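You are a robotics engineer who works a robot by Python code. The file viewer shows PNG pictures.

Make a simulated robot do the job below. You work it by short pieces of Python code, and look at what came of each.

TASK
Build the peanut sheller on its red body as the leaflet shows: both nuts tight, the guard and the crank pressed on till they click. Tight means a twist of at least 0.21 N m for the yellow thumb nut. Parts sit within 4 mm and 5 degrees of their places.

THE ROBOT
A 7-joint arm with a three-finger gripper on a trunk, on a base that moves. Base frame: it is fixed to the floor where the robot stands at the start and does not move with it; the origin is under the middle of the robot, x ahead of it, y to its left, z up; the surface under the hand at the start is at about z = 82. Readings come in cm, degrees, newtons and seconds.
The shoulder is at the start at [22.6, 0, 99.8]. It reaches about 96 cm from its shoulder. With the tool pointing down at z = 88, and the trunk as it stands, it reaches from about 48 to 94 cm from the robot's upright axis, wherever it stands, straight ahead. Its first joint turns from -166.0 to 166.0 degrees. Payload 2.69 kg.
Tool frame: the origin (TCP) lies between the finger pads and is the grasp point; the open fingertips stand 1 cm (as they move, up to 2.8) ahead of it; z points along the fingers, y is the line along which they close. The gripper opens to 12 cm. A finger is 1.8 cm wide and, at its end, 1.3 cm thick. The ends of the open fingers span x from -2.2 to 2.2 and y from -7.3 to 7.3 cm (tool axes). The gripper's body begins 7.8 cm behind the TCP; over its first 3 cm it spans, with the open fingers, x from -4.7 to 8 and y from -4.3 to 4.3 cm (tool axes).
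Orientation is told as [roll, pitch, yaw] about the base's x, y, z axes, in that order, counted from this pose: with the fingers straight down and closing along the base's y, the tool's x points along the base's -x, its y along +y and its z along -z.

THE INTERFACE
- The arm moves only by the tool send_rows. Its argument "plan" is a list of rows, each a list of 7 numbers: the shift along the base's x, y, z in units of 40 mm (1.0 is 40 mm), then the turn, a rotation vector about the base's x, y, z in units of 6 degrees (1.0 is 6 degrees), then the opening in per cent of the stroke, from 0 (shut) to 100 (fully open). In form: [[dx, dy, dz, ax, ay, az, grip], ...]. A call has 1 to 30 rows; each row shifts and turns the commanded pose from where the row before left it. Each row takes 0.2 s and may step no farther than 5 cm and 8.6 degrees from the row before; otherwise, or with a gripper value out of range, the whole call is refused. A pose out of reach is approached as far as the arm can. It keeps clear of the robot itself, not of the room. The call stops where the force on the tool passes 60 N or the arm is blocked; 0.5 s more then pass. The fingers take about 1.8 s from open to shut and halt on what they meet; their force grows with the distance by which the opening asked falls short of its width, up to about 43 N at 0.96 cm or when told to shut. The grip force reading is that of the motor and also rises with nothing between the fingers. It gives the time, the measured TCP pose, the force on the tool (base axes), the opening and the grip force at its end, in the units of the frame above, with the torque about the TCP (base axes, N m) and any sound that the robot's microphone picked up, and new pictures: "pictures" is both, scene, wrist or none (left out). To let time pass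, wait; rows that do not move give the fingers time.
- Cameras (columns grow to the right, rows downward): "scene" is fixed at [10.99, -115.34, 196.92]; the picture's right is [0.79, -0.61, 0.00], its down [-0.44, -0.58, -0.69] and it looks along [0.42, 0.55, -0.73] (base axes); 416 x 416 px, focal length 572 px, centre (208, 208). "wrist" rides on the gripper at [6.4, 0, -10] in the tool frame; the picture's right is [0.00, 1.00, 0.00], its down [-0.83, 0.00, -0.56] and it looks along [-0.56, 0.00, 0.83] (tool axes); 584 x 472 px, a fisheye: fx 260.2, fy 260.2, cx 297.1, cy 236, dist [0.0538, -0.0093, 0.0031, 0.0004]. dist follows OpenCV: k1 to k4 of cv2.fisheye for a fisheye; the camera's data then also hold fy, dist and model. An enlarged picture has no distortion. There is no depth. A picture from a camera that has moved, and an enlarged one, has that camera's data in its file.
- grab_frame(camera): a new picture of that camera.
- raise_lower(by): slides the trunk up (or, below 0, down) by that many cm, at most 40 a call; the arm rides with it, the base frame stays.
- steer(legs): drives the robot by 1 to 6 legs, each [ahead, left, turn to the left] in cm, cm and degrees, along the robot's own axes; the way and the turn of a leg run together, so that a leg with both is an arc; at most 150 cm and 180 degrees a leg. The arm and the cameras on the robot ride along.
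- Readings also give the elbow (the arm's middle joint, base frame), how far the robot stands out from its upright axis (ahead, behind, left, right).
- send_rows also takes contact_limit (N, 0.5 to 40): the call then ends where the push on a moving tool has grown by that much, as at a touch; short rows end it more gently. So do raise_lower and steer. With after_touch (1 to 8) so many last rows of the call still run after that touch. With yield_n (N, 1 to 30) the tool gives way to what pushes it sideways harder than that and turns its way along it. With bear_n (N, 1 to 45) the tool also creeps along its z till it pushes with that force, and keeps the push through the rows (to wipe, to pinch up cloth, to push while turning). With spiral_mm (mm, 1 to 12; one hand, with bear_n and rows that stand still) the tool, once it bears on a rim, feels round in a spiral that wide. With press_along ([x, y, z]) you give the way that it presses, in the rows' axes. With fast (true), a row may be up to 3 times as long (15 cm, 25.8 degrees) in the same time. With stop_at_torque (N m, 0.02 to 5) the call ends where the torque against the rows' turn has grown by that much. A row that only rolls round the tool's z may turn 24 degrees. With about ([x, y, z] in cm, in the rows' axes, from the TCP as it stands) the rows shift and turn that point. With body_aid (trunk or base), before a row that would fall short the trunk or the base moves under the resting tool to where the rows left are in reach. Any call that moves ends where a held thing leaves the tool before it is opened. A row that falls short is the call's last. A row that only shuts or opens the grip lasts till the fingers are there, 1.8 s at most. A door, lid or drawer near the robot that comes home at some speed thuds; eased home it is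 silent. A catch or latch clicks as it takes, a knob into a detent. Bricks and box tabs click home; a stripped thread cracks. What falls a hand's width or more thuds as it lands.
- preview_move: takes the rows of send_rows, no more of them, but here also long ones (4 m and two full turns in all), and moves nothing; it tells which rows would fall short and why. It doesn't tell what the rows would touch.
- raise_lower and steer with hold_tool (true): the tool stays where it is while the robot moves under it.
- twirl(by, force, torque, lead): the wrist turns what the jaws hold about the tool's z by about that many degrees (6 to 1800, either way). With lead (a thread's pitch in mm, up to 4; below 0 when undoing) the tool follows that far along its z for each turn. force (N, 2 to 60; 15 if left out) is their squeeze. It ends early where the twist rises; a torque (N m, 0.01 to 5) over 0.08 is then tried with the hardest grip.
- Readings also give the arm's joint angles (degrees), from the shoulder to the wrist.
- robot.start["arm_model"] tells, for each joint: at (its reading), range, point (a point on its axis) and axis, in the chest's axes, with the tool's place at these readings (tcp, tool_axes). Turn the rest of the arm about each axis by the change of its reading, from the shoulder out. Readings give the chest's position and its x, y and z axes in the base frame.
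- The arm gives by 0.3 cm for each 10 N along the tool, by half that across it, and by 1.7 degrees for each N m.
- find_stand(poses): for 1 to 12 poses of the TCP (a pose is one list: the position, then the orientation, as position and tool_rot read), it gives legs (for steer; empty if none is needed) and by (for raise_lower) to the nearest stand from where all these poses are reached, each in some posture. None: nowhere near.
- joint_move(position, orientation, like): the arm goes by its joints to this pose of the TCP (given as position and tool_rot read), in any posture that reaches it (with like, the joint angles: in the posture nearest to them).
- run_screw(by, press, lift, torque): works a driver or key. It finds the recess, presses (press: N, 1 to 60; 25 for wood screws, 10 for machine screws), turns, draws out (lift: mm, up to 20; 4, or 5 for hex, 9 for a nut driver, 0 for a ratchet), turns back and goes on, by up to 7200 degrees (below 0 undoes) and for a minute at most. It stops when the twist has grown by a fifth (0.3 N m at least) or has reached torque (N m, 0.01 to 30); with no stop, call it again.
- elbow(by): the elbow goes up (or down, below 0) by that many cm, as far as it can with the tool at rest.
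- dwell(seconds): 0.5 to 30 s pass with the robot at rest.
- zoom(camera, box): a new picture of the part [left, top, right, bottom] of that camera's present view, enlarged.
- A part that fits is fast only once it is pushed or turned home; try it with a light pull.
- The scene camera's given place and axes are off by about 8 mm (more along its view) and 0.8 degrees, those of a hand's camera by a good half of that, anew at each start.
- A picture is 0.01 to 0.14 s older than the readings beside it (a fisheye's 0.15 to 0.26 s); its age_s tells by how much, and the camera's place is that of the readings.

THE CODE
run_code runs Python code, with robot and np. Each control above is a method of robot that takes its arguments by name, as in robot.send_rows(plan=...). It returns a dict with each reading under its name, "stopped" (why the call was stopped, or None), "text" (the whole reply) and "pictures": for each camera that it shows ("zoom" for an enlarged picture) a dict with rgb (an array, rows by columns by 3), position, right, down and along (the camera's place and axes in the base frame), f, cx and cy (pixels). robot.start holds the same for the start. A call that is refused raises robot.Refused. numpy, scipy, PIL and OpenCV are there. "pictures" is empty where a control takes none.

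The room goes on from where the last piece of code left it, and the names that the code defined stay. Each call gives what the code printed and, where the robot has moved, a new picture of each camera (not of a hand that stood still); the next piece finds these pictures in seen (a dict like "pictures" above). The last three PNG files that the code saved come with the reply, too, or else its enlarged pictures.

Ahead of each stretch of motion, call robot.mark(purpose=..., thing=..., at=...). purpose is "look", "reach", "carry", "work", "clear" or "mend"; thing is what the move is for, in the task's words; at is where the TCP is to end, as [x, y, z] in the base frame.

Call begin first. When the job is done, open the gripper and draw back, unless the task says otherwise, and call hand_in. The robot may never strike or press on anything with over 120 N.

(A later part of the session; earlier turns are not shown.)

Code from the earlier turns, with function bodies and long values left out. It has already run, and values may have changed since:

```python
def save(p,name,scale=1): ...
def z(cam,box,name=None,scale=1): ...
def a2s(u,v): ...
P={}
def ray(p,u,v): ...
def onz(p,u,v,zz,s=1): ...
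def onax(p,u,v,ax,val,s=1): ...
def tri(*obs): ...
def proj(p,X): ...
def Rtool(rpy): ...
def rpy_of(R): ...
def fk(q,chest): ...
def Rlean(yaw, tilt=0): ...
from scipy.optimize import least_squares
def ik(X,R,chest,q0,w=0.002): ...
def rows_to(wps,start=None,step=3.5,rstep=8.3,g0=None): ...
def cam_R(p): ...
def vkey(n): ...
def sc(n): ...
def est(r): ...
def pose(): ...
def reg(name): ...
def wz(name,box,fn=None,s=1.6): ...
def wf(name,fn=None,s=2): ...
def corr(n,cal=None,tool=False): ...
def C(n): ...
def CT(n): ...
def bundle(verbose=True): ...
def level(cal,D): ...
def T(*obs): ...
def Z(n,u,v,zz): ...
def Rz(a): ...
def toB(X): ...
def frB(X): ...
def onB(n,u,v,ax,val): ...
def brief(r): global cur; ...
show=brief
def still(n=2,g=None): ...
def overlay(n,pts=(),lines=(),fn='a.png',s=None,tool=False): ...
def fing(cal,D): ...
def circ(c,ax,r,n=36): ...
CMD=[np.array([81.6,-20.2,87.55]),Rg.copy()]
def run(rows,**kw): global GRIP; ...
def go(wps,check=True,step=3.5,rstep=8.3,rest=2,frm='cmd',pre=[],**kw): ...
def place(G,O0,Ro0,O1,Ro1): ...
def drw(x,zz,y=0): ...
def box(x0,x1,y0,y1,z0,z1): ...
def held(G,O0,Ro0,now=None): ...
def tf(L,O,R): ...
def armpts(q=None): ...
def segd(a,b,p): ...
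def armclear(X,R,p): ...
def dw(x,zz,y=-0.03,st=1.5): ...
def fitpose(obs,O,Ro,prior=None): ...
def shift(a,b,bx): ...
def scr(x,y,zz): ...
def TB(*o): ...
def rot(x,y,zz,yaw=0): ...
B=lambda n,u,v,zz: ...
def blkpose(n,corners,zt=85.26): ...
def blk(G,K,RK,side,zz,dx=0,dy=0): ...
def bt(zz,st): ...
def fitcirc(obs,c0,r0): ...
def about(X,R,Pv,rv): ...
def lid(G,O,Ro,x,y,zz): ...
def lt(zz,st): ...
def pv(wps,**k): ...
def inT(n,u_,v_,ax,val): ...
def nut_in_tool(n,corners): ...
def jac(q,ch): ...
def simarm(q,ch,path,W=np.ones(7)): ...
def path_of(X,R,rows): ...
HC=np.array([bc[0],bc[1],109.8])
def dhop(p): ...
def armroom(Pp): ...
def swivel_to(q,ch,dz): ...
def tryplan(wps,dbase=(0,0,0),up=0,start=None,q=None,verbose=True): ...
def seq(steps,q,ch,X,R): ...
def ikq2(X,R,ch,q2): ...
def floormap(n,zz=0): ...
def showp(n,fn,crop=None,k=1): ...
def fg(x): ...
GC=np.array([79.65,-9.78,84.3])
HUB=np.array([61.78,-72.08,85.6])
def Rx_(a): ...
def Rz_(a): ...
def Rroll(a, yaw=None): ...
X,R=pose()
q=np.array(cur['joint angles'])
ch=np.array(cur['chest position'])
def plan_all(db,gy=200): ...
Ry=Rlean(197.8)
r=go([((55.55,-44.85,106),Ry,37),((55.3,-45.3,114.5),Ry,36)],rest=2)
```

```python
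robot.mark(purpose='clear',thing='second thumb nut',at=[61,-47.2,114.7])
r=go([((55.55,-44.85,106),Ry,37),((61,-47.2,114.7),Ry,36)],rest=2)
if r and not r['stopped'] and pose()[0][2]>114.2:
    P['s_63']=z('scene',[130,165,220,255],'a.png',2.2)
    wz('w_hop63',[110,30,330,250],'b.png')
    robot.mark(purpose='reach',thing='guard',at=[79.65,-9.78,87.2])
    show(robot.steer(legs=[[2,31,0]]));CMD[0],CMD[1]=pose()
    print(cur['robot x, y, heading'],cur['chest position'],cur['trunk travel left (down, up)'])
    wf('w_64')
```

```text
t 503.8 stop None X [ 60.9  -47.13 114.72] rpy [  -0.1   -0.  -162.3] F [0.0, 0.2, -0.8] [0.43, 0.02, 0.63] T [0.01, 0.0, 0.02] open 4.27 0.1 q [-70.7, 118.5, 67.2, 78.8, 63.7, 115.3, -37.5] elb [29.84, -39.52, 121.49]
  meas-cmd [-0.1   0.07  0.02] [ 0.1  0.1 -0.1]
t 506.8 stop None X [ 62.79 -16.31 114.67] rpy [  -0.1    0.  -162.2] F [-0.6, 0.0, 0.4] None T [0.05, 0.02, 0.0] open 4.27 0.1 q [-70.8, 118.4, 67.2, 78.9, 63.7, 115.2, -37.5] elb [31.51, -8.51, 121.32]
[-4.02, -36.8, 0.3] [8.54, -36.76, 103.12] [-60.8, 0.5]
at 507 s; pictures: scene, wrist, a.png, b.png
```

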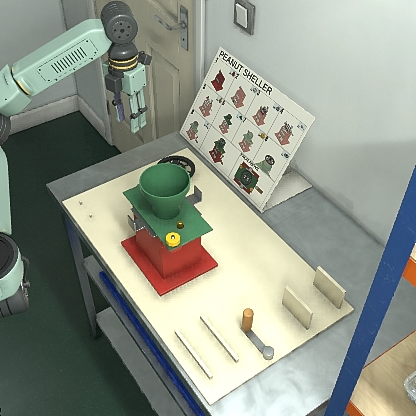

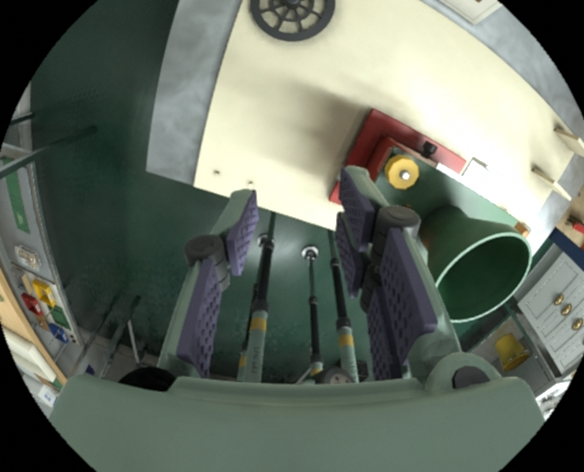

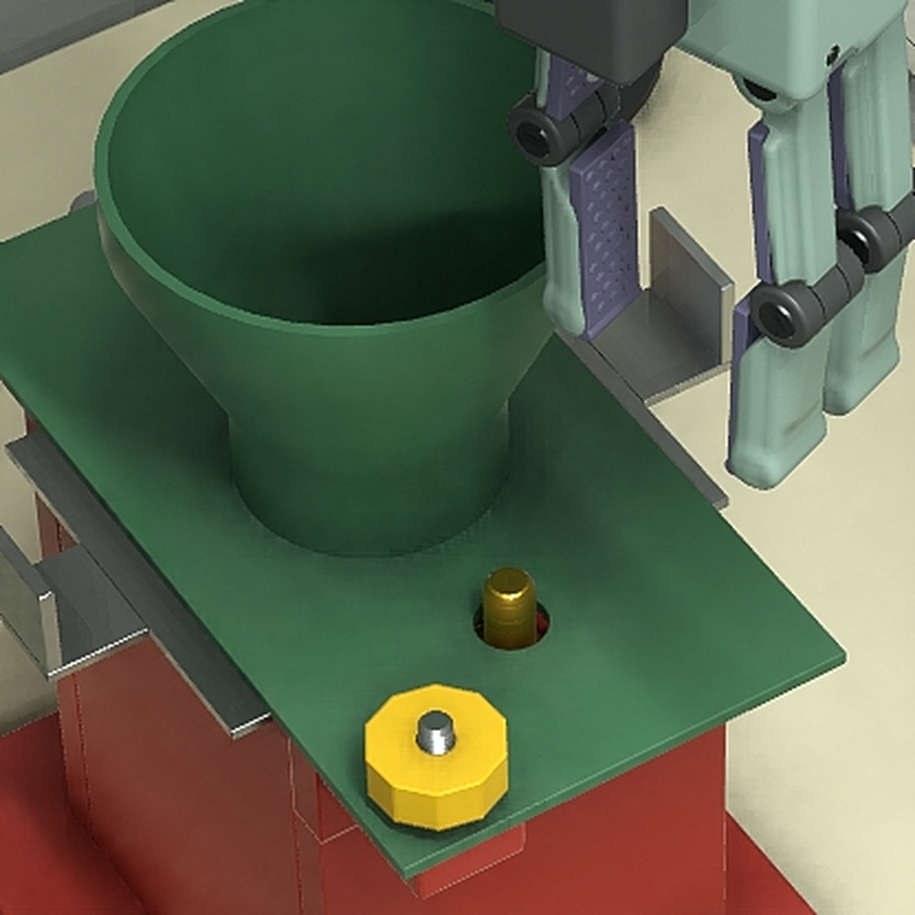

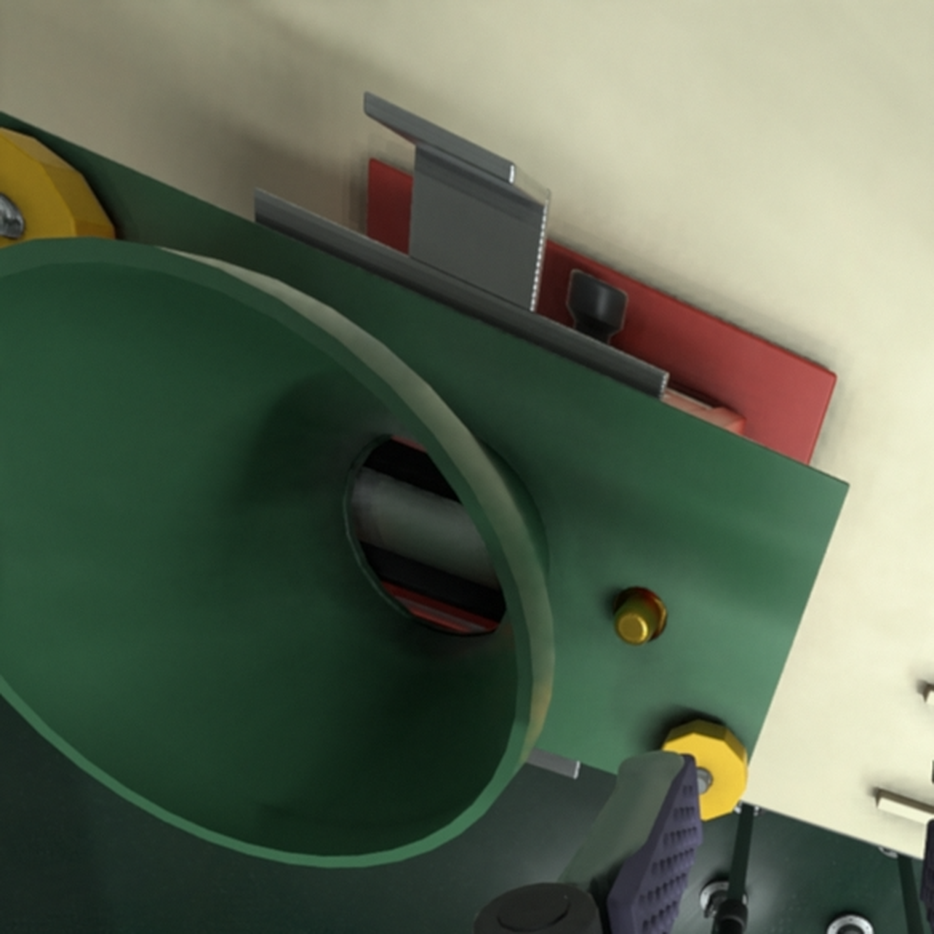

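```python
Rg=Rlean(160);Rp=Rlean(121.6)
Wa=[((75,-11.3,104),Rlean(172),34),((*GC[:2],92.5),Rg,33)]
ok=pv(Wa+[((*GC[:2],87.2),Rg,33),((79,-11,95),Rlean(158),None),((71,-21,114.5),Rlean(135),None),((*HC[:2],115.2),Rp,None),((*HC[:2],112.9),Rp,None)],step=5)
X,R=pose();seq([('move',Wa),('move',[((*GC[:2],87.2),Rg,33)])],cur['joint angles'],cur['chest position'],X,R)
if ok:
    r=go(Wa,frm='meas',rest=3)
    print('room',armroom(armpts()))
    wz('w_guard65',[197,70,397,270],'a.png')
    overlay('w_guard65',[[*GC[:2],86.7]],[circ([*GC[:2],zz],[0,0,1],1.1) for zz in (GC[2],86.6)]+[circ(GC,[0,0,1],5.9),circ(GC,[0,0,1],2.8)],'a.png')
```

```text
21 every row is in reach
 move [79.65 -9.78 92.5 ] min room 20.9 elbow [ 44. -12. 109.] [-50. 100.  85.  51.  86. 100.  18.] err 0.0
 move [79.65 -9.78 87.2 ] min room 21.1 elbow [ 44. -11. 107.] [-51.  95.  86.  55.  88.  96.  16.] err 0.0
t 509.2 stop None X [79.6  -9.6  92.52] rpy [  0.2  -0.1 160.1] F [-0.3, 0.0, 0.6] [0.11, 0.15, -0.11] T [-0.03, -0.02, 0.0] open 4.02 0.0 q [-49.4, 99.8, 85.1, 50.4, 85.3, 100.1, 18.3] elb [44.08, -11.95, 109.5]
  meas-cmd [-0.05  0.18  0.02] [-0.2  0.1  0.1]
room 20.89907454099848
at 509 s; pictures: scene, wrist, a.png
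```

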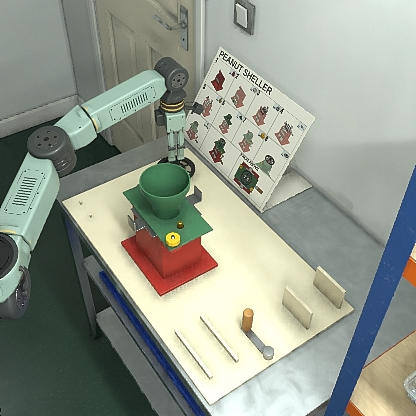

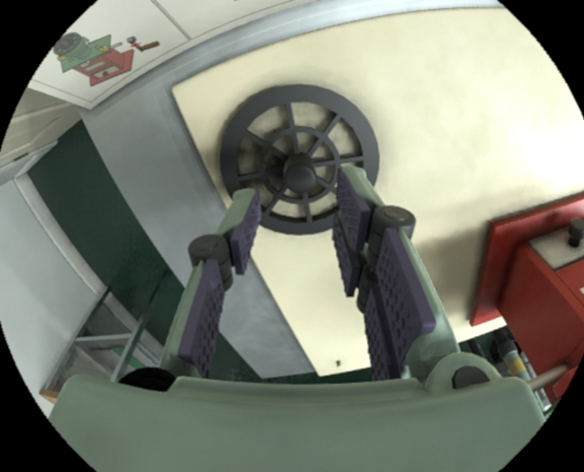

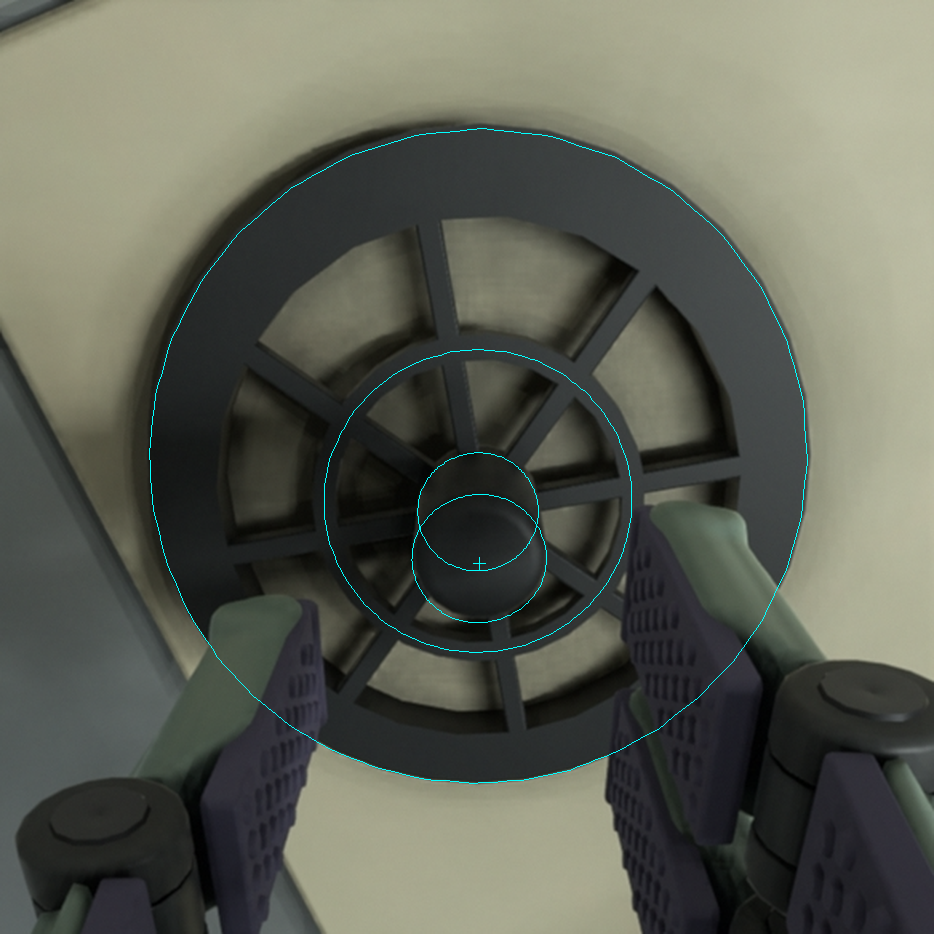

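```python
wz('w_leaf65',[45,0,175,110],'c.png')
r=go([((79.66,-9.79,89.5),Rg,30),((79.66,-9.79,87.35),Rg,26,1.2)],frm='meas',rest=2,contact_limit=6)
X,R=pose()
if not r['stopped'] and np.linalg.norm(X-[79.66,-9.79,87.35])<0.3:
    run([[0,0,0,0,0,0,5.]]+still(2,5))
GG=pose()
wz('w_guard66',[167,70,427,330],'a.png')
overlay('w_guard66',[[*GC[:2],86.7]],[circ([*GC[:2],zz],[0,0,1],1.1) for zz in (GC[2],86.6)]+[circ(GC,[0,0,1],5.9),circ(GC,[0,0,1],2.8)],'a.png')
```

```text
t 511.9 stop None X [79.7  -9.99 87.38] rpy [ -0.3   0.  160.1] F [0.8, -0.5, -0.6] [0.34, 0.01, -0.05] T [0.0, -0.03, 0.02] open 3.1 0.1 q [-50.9, 96.0, 87.0, 54.8, 87.1, 95.8, 15.9] elb [43.75, -11.15, 107.15]
  meas-cmd [-0.02 -0.02  0.05] [0.1 0.  0.1]
t 513.3 stop None X [ 79.7  -10.    87.39] rpy [ -0.3   0.  160.1] F [0.4, 0.3, 0.3] [-0.26, 0.18, 0.19] T [-0.01, -0.01, 0.0] open 2.11 43.1 q [-50.9, 96.0, 87.0, 54.8, 87.1, 95.8, 15.9] elb [43.75, -11.15, 107.15]
  meas-cmd [-0.02 -0.02  0.05] [0.1 0.  0.1]
at 513 s; pictures: scene, wrist, c.png, a.png
```

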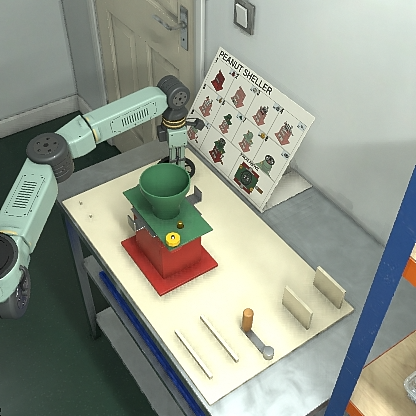

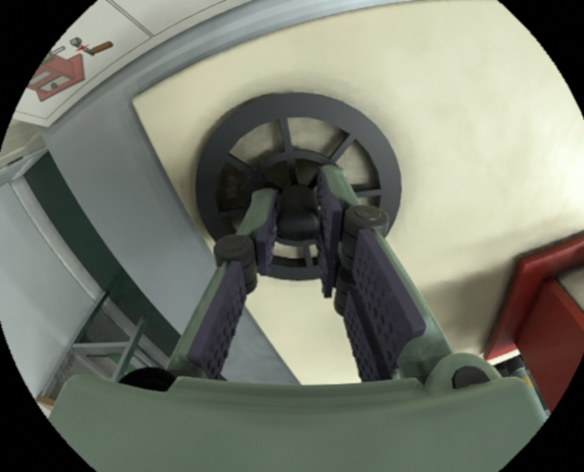

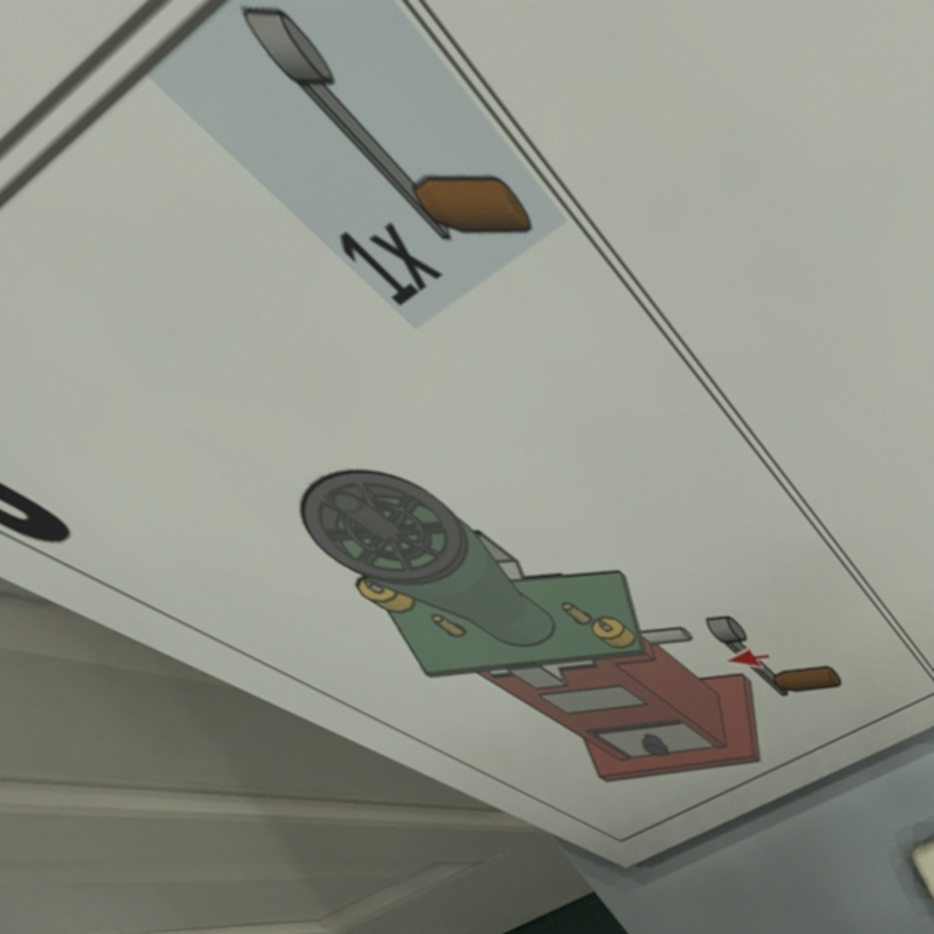

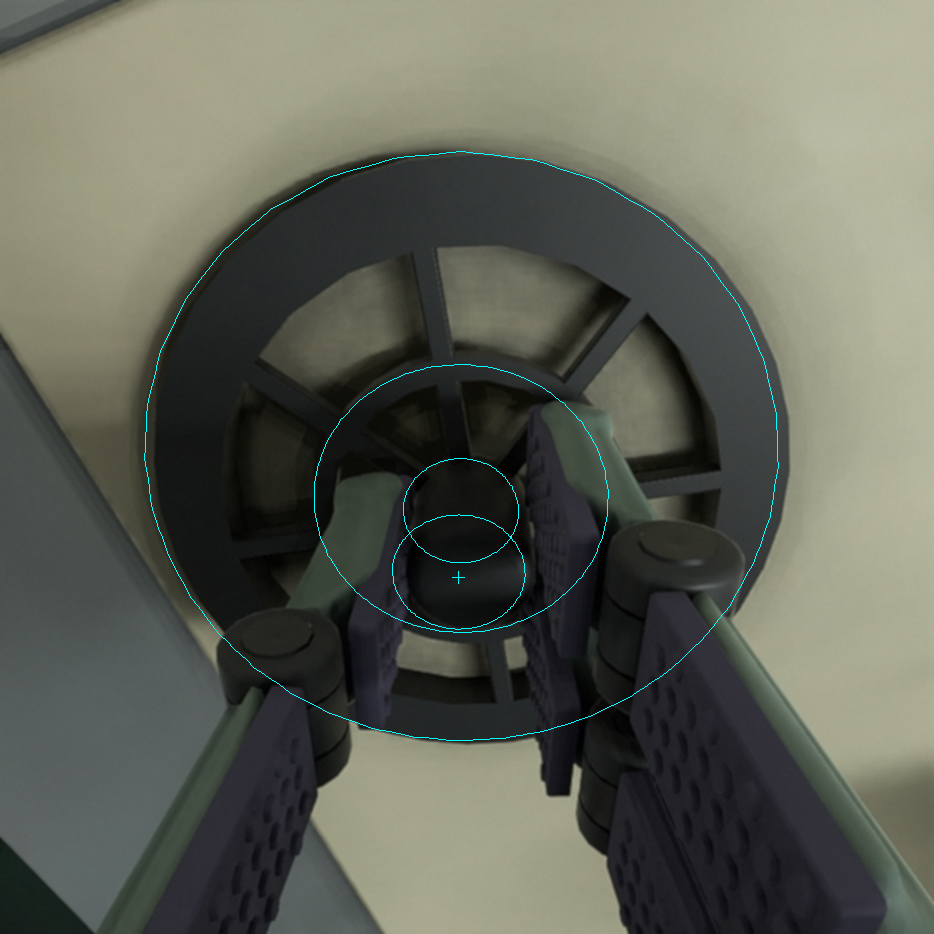

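```python
for n,fn in (('w_hop63','a.png'),('w_hop57','b.png'),('w_hop53','c.png')):
    overlay(n,[],[circ(HC,[0,0,1],5.7,72),circ(HC,[0,0,1],5.4,72)],fn)
```

```text
at 513 s; pictures: a.png, b.png, c.png
```

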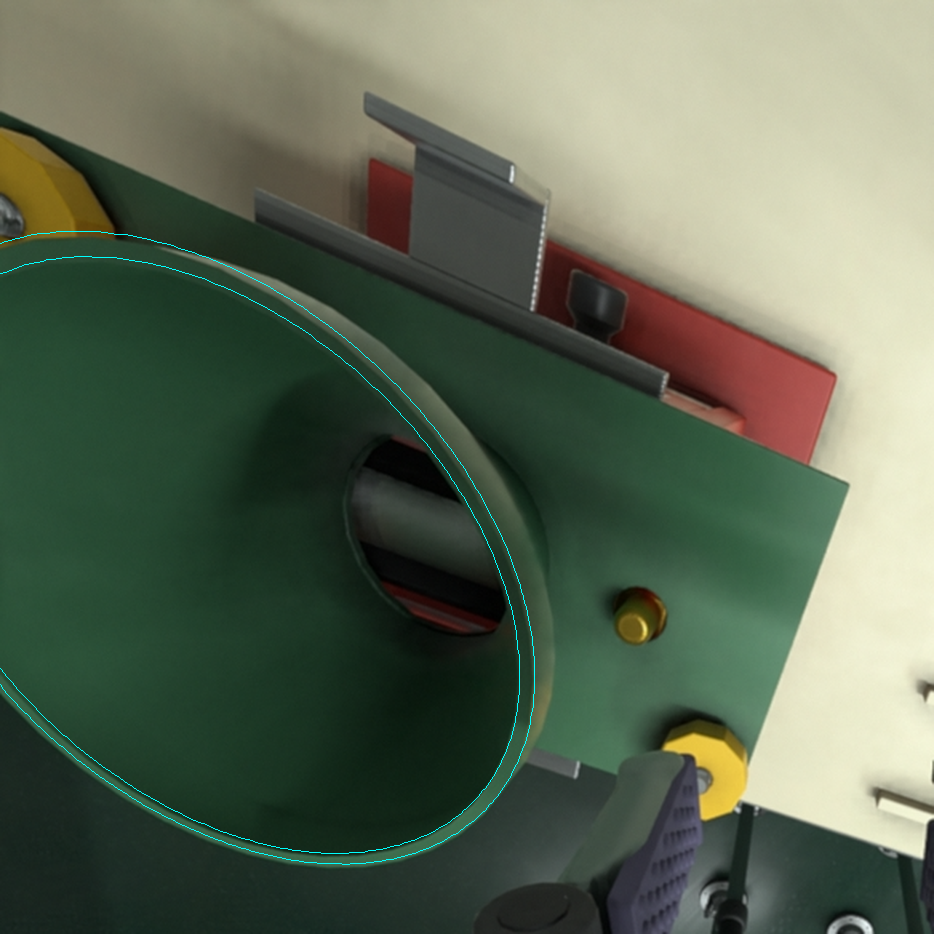

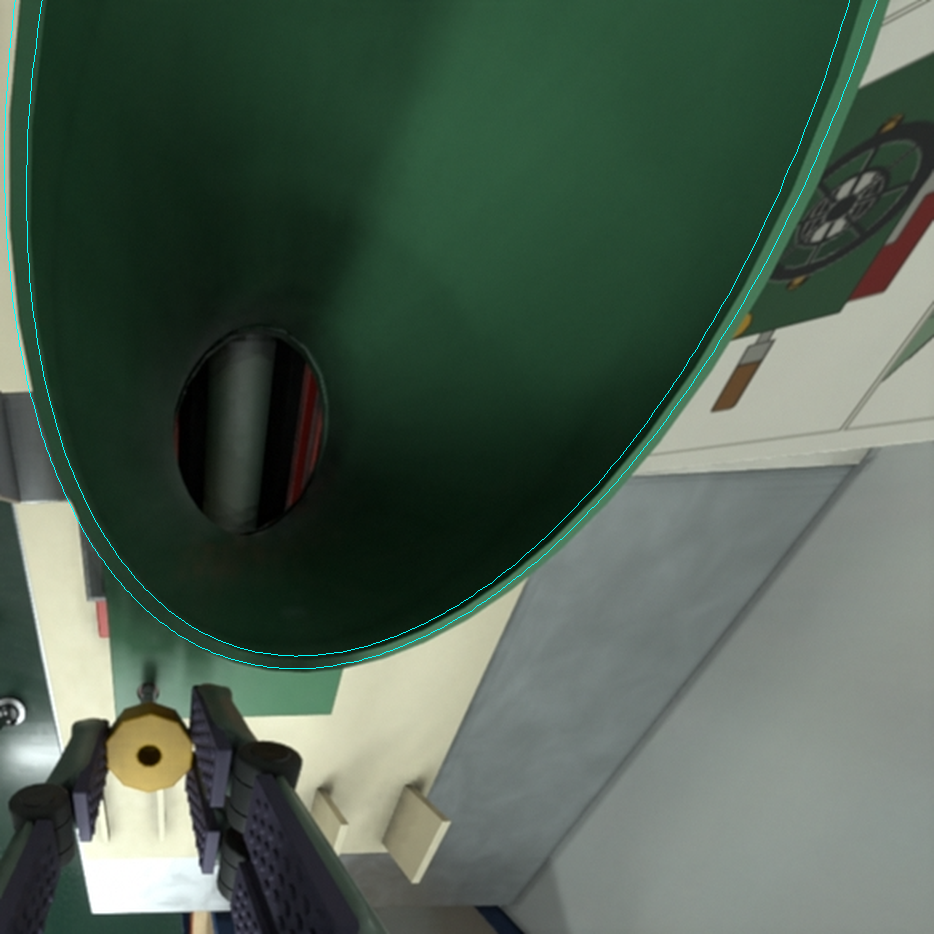

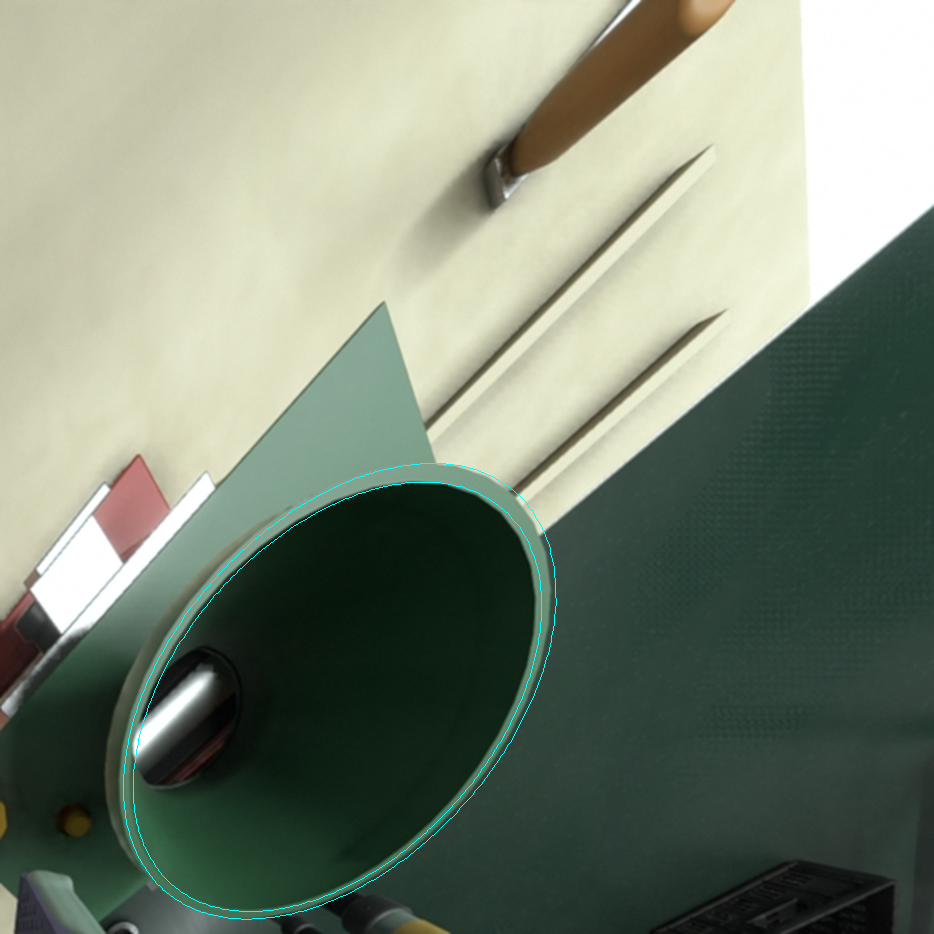

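```python
robot.mark(purpose='carry',thing='guard',at=[59.96,-35.53,113.2])
r=go([((79.6,-10.1,90),Rg,5),((78,-12,100),Rlean(154),5),((73,-19,112),Rlean(140),5),((68.5,-25,115.2),Rlean(132),5),((*HC[:2],115.1),Rp,5)],frm='meas',rest=4)
wz('w_guard67',[167,70,427,330],'a.png')
overlay('w_guard67',[],[circ(HC,[0,0,1],5.7,72),circ(HC,[0,0,1],5.4,72)],'a.png')
P['s_67']=z('scene',[130,145,200,215],'b.png',2.2)
```

```text
t 517.4 stop None X [ 59.93 -35.46 114.99] rpy [  0.1   0.3 121.8] F [-0.7, -0.2, -0.3] [-0.41, -0.41, -0.41] T [-0.01, -0.01, -0.04] open 2.11 43.1 q [-58.9, 120.7, 61.3, 93.3, 54.5, 112.3, 8.6] elb [36.67, -12.45, 122.84]
  meas-cmd [-0.04  0.05 -0.05] [-0.2 -0.1  0.4]
at 517 s; pictures: scene, wrist, a.png, b.png
```

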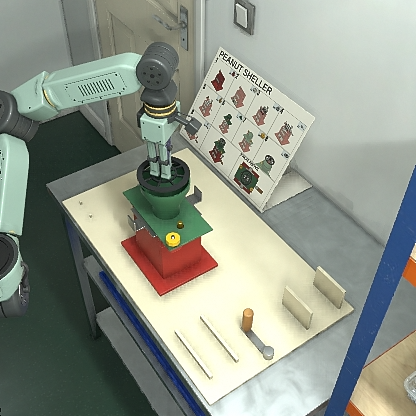

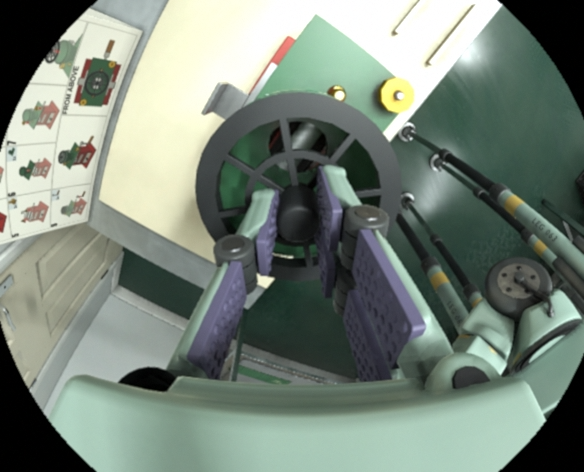

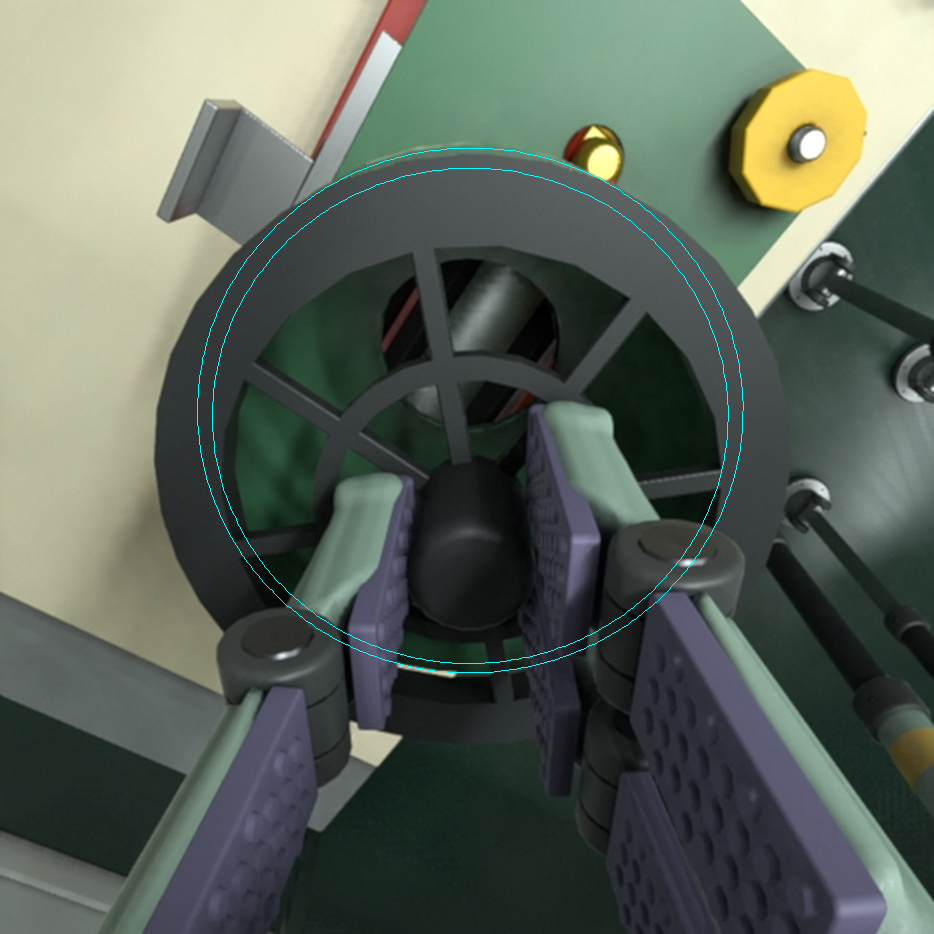

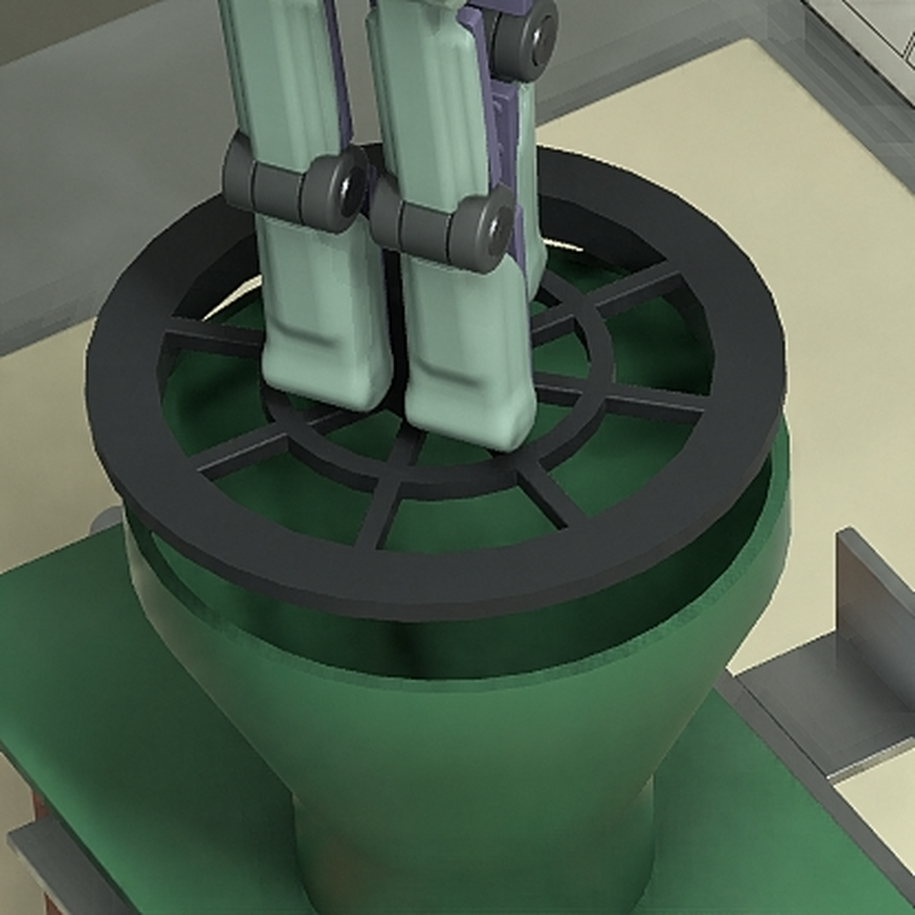

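```python
X,R=pose();zt=X[2]-3.09
pts=np.array([Z('w_guard67',u,v,zt) for u,v in [(155,440),(470,153),(789,430),(470,742),(245,240),(686,229)]])
s=least_squares(lambda x:np.linalg.norm(pts[:,:2]-x[:2],axis=1)-x[2],[60,-35.5,5.9]);print('guard',s.x.round(2),s.fun.round(2))
print('studM',Z('w_guard67',810,145,102.6).round(2),'rim',[round(float(np.linalg.norm(Z('w_guard67',u,v,109.8)[:2]-HC[:2])),2) for u,v in [(450,147),(420,668)]])
def fitc(n,L,zz):
    pts=np.array([Z(n,u,v,zz) for u,v in L]);s=least_squares(lambda x:np.linalg.norm(pts[:,:2]-x[:2],axis=1)-x[2],[60,-35.5,5.9]);return s.x.round(2),s.fun.round(2)
print('scene guard',fitc('s_67',[(86,375),(420,602),(786,365),(600,163),(180,218),(200,545),(680,510)],zt))
print('scene rim',fitc('s_67',[(124,510),(430,692),(790,440),(250,652),(680,620)],109.8))
for a,b in [((425,250),(504,700)),((640,305),(540,435))]:
    d_=Z('w_guard67',*a,zt)-Z('w_guard67',*b,zt);print('spoke',np.degrees(np.arctan2(d_[1],d_[0]))%45)
```

```text
guard [ 59.83 -35.38   5.91] [-0.   -0.01  0.01 -0.    0.01 -0.  ]
studM [ 55.65 -44.78 102.6 ] rim [5.72, 5.68]
scene guard (array([ 59.81, -35.16,   5.79]), array([ 0.02,  0.07,  0.16, -0.04, -0.03,  0.01, -0.19]))
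scene rim (array([ 59.98, -35.38,   5.71]), array([-0.04,  0.03,  0.04,  0.05, -0.08]))
spoke 41.46401421329379
spoke 42.73927331725251
at 517 s; pictures: none, as the robot has not moved
```

```python
rows=[[0.17/4,-0.15/4,-0.5/4,0,0,0,5.]]+[[0,0,-0.12/4,0,0,0,5.]]*14
r=run(rows,contact_limit=5)
P['s_68']=z('scene',[130,145,200,215],'b.png',2.2)
```

```text
t 521.0 stop stopped in row 15: the force on the tool changed by as much as was asked; the commanded pose now lies on the row's line, as far along as the tool got X [ 60.01 -35.63 113.2 ] rpy [ -0.2   0.2 121.3] F [-0.2, -0.7, 0.5] None T [-0.01, 0.0, -0.01] open 2.11 42.5 q [-59.2, 119.4, 62.0, 95.9, 55.6, 110.6, 8.2] elb [37.11, -12.03, 122.08]
  > heard: snap
  > stopped in row 15: the force on the tool changed by as much as was asked; the commanded pose now lies on the row's line, as far along as the tool got
  meas-cmd [-0.13  0.03  0.34] [ 0.  -0.3 -0.2]
at 521 s; pictures: scene, wrist, b.png
```

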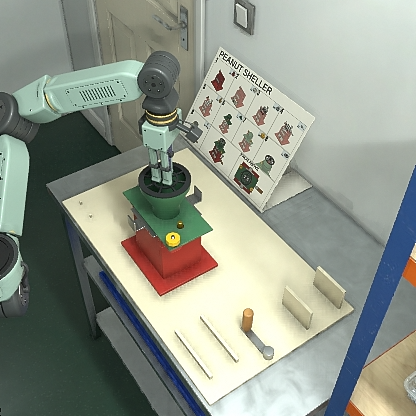

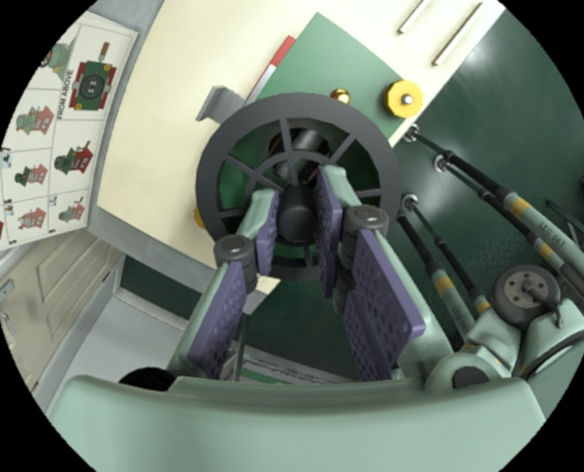

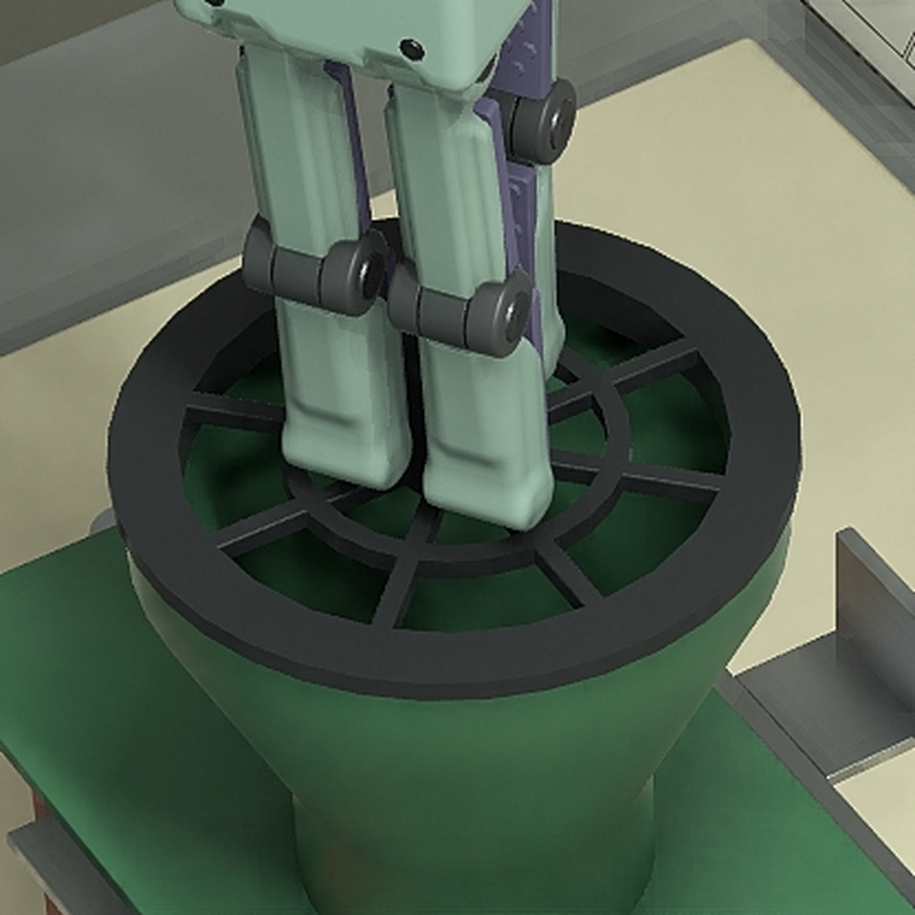

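```python
robot.mark(purpose='work',thing='guard',at=[60.0,-35.6,113.3])
X0=pose()[0]
r=run([[0,0,0.04/4,0,0,0,5.]]*8+still(3,5),contact_limit=3)
print(pose()[0]-X0)
P['s_69']=z('scene',[130,145,200,215],'b.png',2.2)
print(np.abs(P['s_69']['rgb'][290:330,120:300].astype(int)-P['s_68']['rgb'][290:330,120:300]).mean())
```

```text
t 522.4 stop stopped in row 5: the force on the tool changed by as much as was asked; the commanded pose now lies on the row's line, as far along as the tool got X [ 60.01 -35.63 113.2 ] rpy [ -0.2   0.2 121.3] F [-0.3, -0.9, 0.3] None T [0.02, 0.01, -0.03] open 2.11 42.0 q [-59.2, 119.4, 62.0, 95.9, 55.6, 110.6, 8.2] elb [37.11, -12.03, 122.08]
  > stopped in row 5: the force on the tool changed by as much as was asked; the commanded pose now lies on the row's line, as far along as the tool got
  meas-cmd [ 0.    0.   -0.32] [0. 0. 0.]
[0. 0. 0.]
0.9388425925925926
at 522 s; pictures: scene, wrist, b.png
```

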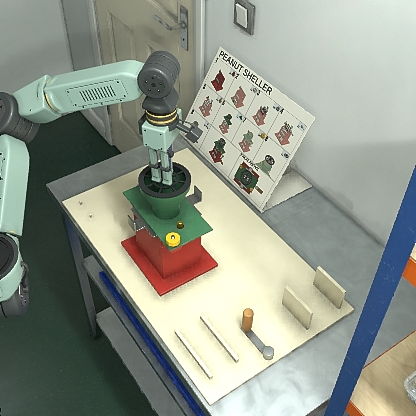

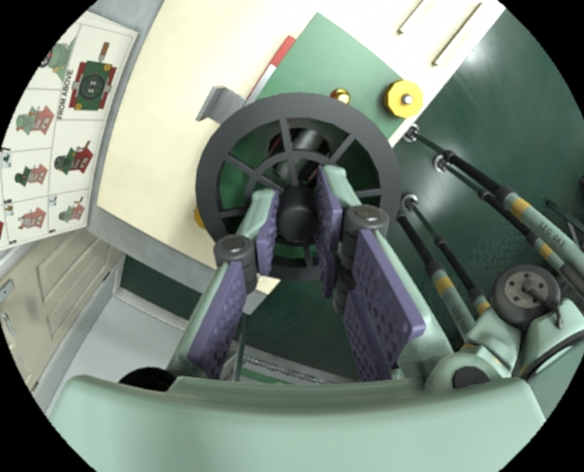

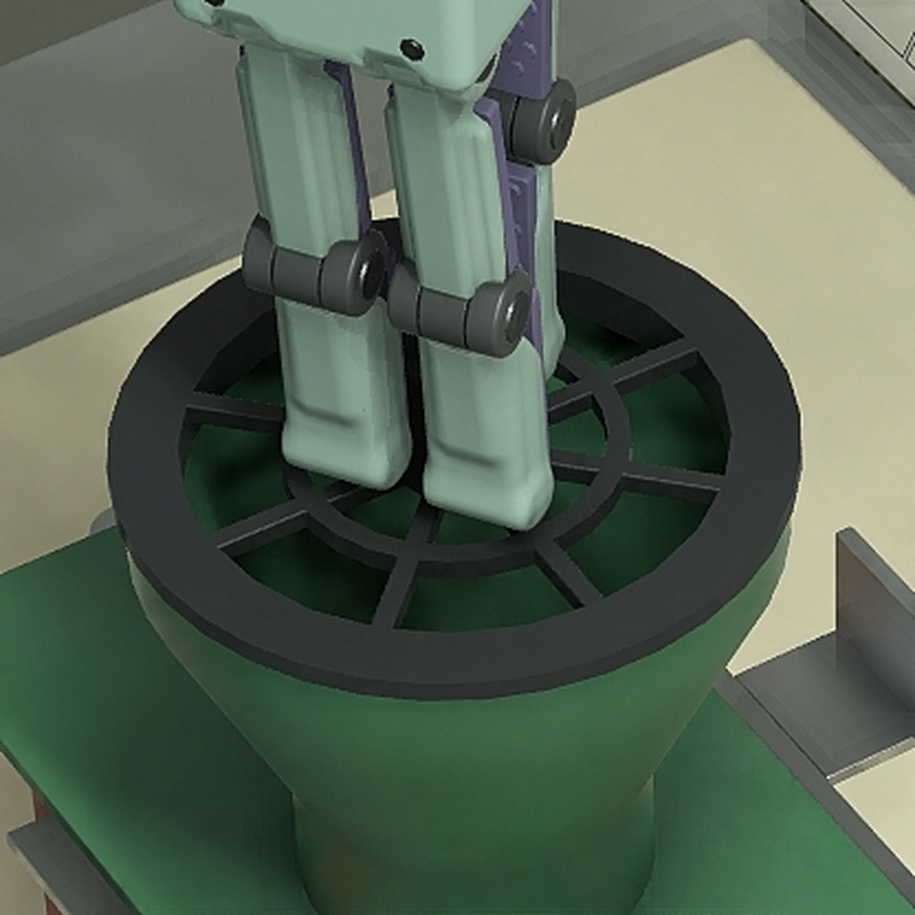

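```python
robot.mark(purpose='clear',thing='guard',at=[60.0,-35.6,116.3])
X,R=pose()
r=go([((X[0],X[1],116.4),R,34,1.7)],pre=[[0,0,0,0,0,0,30.]],frm='meas',rest=2)
if r and not r['stopped'] and pose()[0][2]>116:
    wz('w_guard70',[197,70,397,270],'a.png')
    robot.mark(purpose='reach',thing='crank',at=[61.78,-72.08,86.3])
    show(robot.steer(legs=[[-3,-31.5,0]]));CMD[0],CMD[1]=pose()
    print(cur['robot x, y, heading'],cur['chest position'],cur['trunk travel left (down, up)'])
    P['s_70']=z('scene',[130,145,200,215],'b.png',2.2)
```

```text
t 523.9 stop None X [ 60.17 -35.68 116.45] rpy [  0.2   0.4 121.3] F [-0.2, 1.2, 0.3] [0.05, 0.27, 0.36] T [-0.01, -0.03, 0.02] open 4.06 0.0 q [-57.6, 121.8, 60.9, 90.5, 54.1, 113.8, 9.6] elb [36.92, -13.45, 123.57]
  meas-cmd [ 0.16 -0.05  0.05] [-0.4  0.3 -0. ]
t 527.2 stop None X [ 57.24 -66.82 116.48] rpy [  0.3   0.4 121.3] F [-0.2, 0.0, 0.1] None T [-0.01, 0.01, 0.02] open 4.06 0.1 q [-57.6, 121.8, 60.9, 90.4, 54.1, 113.8, 9.6] elb [34.11, -44.37, 123.55]
[-6.79, -67.78, 0.4] [5.62, -67.92, 102.99] [-60.7, 0.6]
at 527 s; pictures: scene, wrist, a.png, b.png
```

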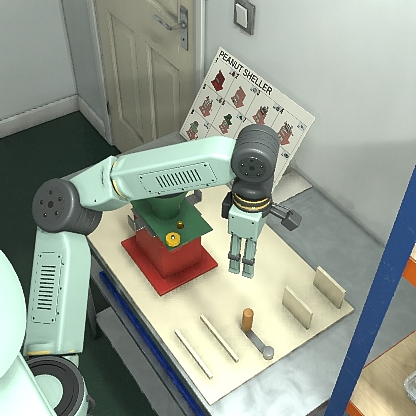

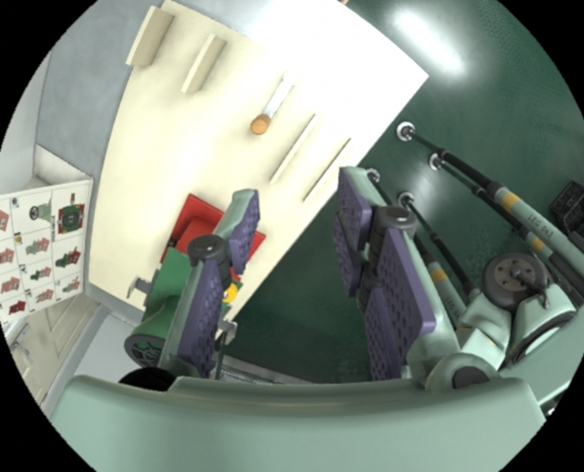

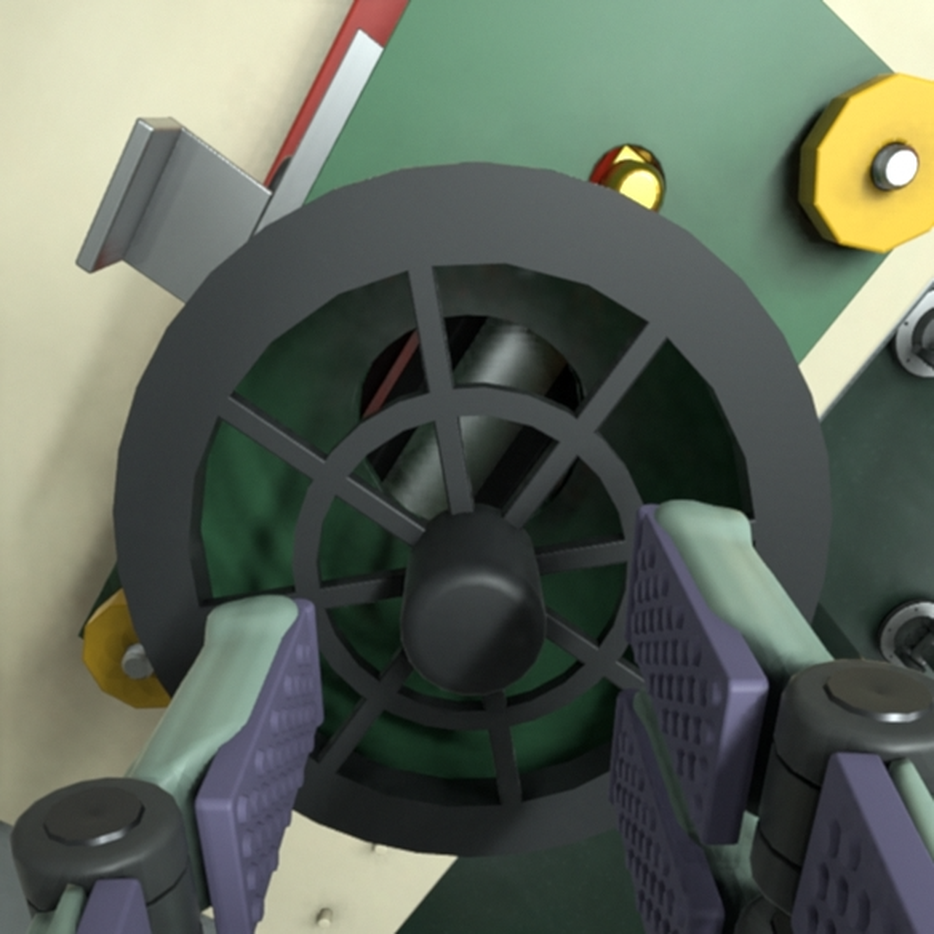

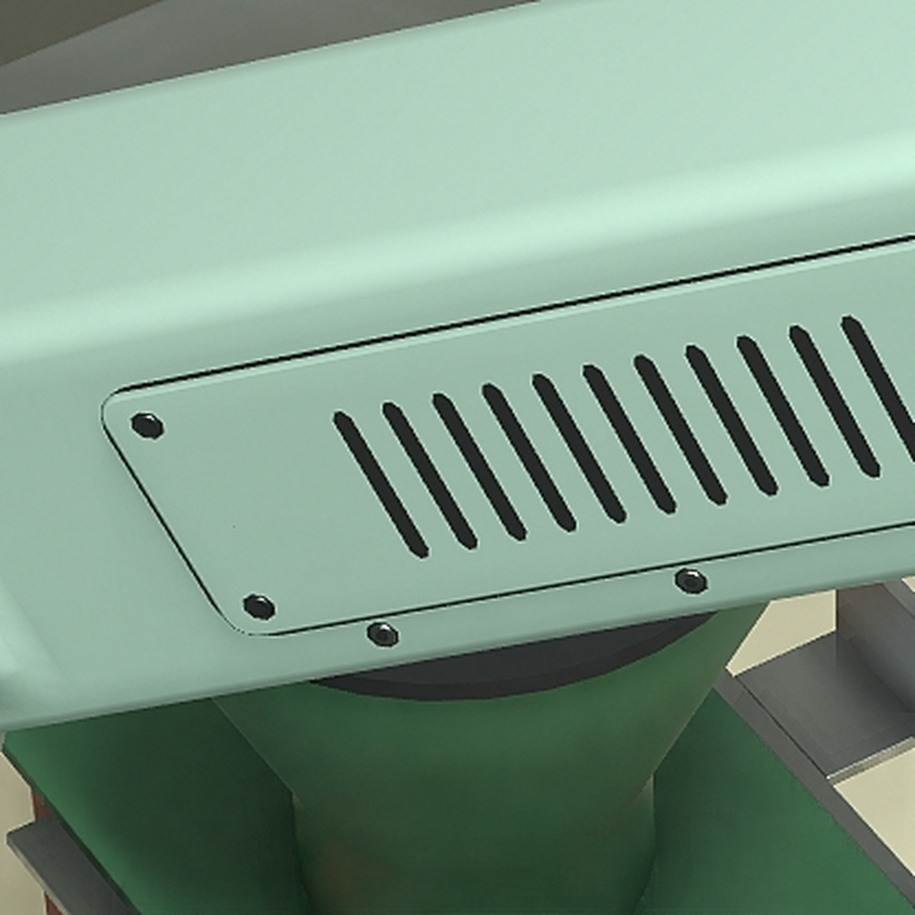

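```python
Rc=Rlean(89)
X,R=pose()
Wc=[((61.2,-71.3,101),Rlean(95),34),((*HUB[:2],91.5),Rc,34)]
seq([('move',Wc),('move',[((*HUB[:2],86.35),Rc,30)])],cur['joint angles'],cur['chest position'],X,R)
r=go(Wc,frm='meas',rest=3)
print('room',armroom(armpts()))
wz('w_crank71',[217,130,377,290],'a.png')
overlay('w_crank71',[HUB],[circ(HUB,[0,0,1],1.2),circ([*HUB[:2],83.3],[0,0,1],1.2),[[61.07,-63.16,83.98],[60.94,-71.1,83.98]],[[62.76,-63.22,83.98],[62.61,-71.05,83.98]]],'a.png')
```

```text
move [ 61.78 -72.08  91.5 ] min room 12.9 elbow [ 41. -43. 110.] [-50. 100.  80. 108.  77.  96.  31.] err 0.0
 move [ 61.78 -72.08  86.35] min room 12.4 elbow [ 41. -43. 108.] [-51.  97.  84. 110.  82.  93.  31.] err 0.0
t 529.4 stop None X [ 61.77 -72.29  91.54] rpy [-0.2 -0.1 88.9] F [-1.0, -0.7, -0.4] [0.03, 0.12, -0.68] T [-0.01, -0.02, 0.0] open 4.06 0.2 q [-49.9, 100.7, 79.6, 108.5, 76.7, 96.3, 30.9] elb [40.86, -43.06, 110.33]
  meas-cmd [-0.01 -0.21  0.04] [ 0.1 -0.2 -0.1]
room 13.07180789501494
at 529 s; pictures: scene, wrist, a.png
```

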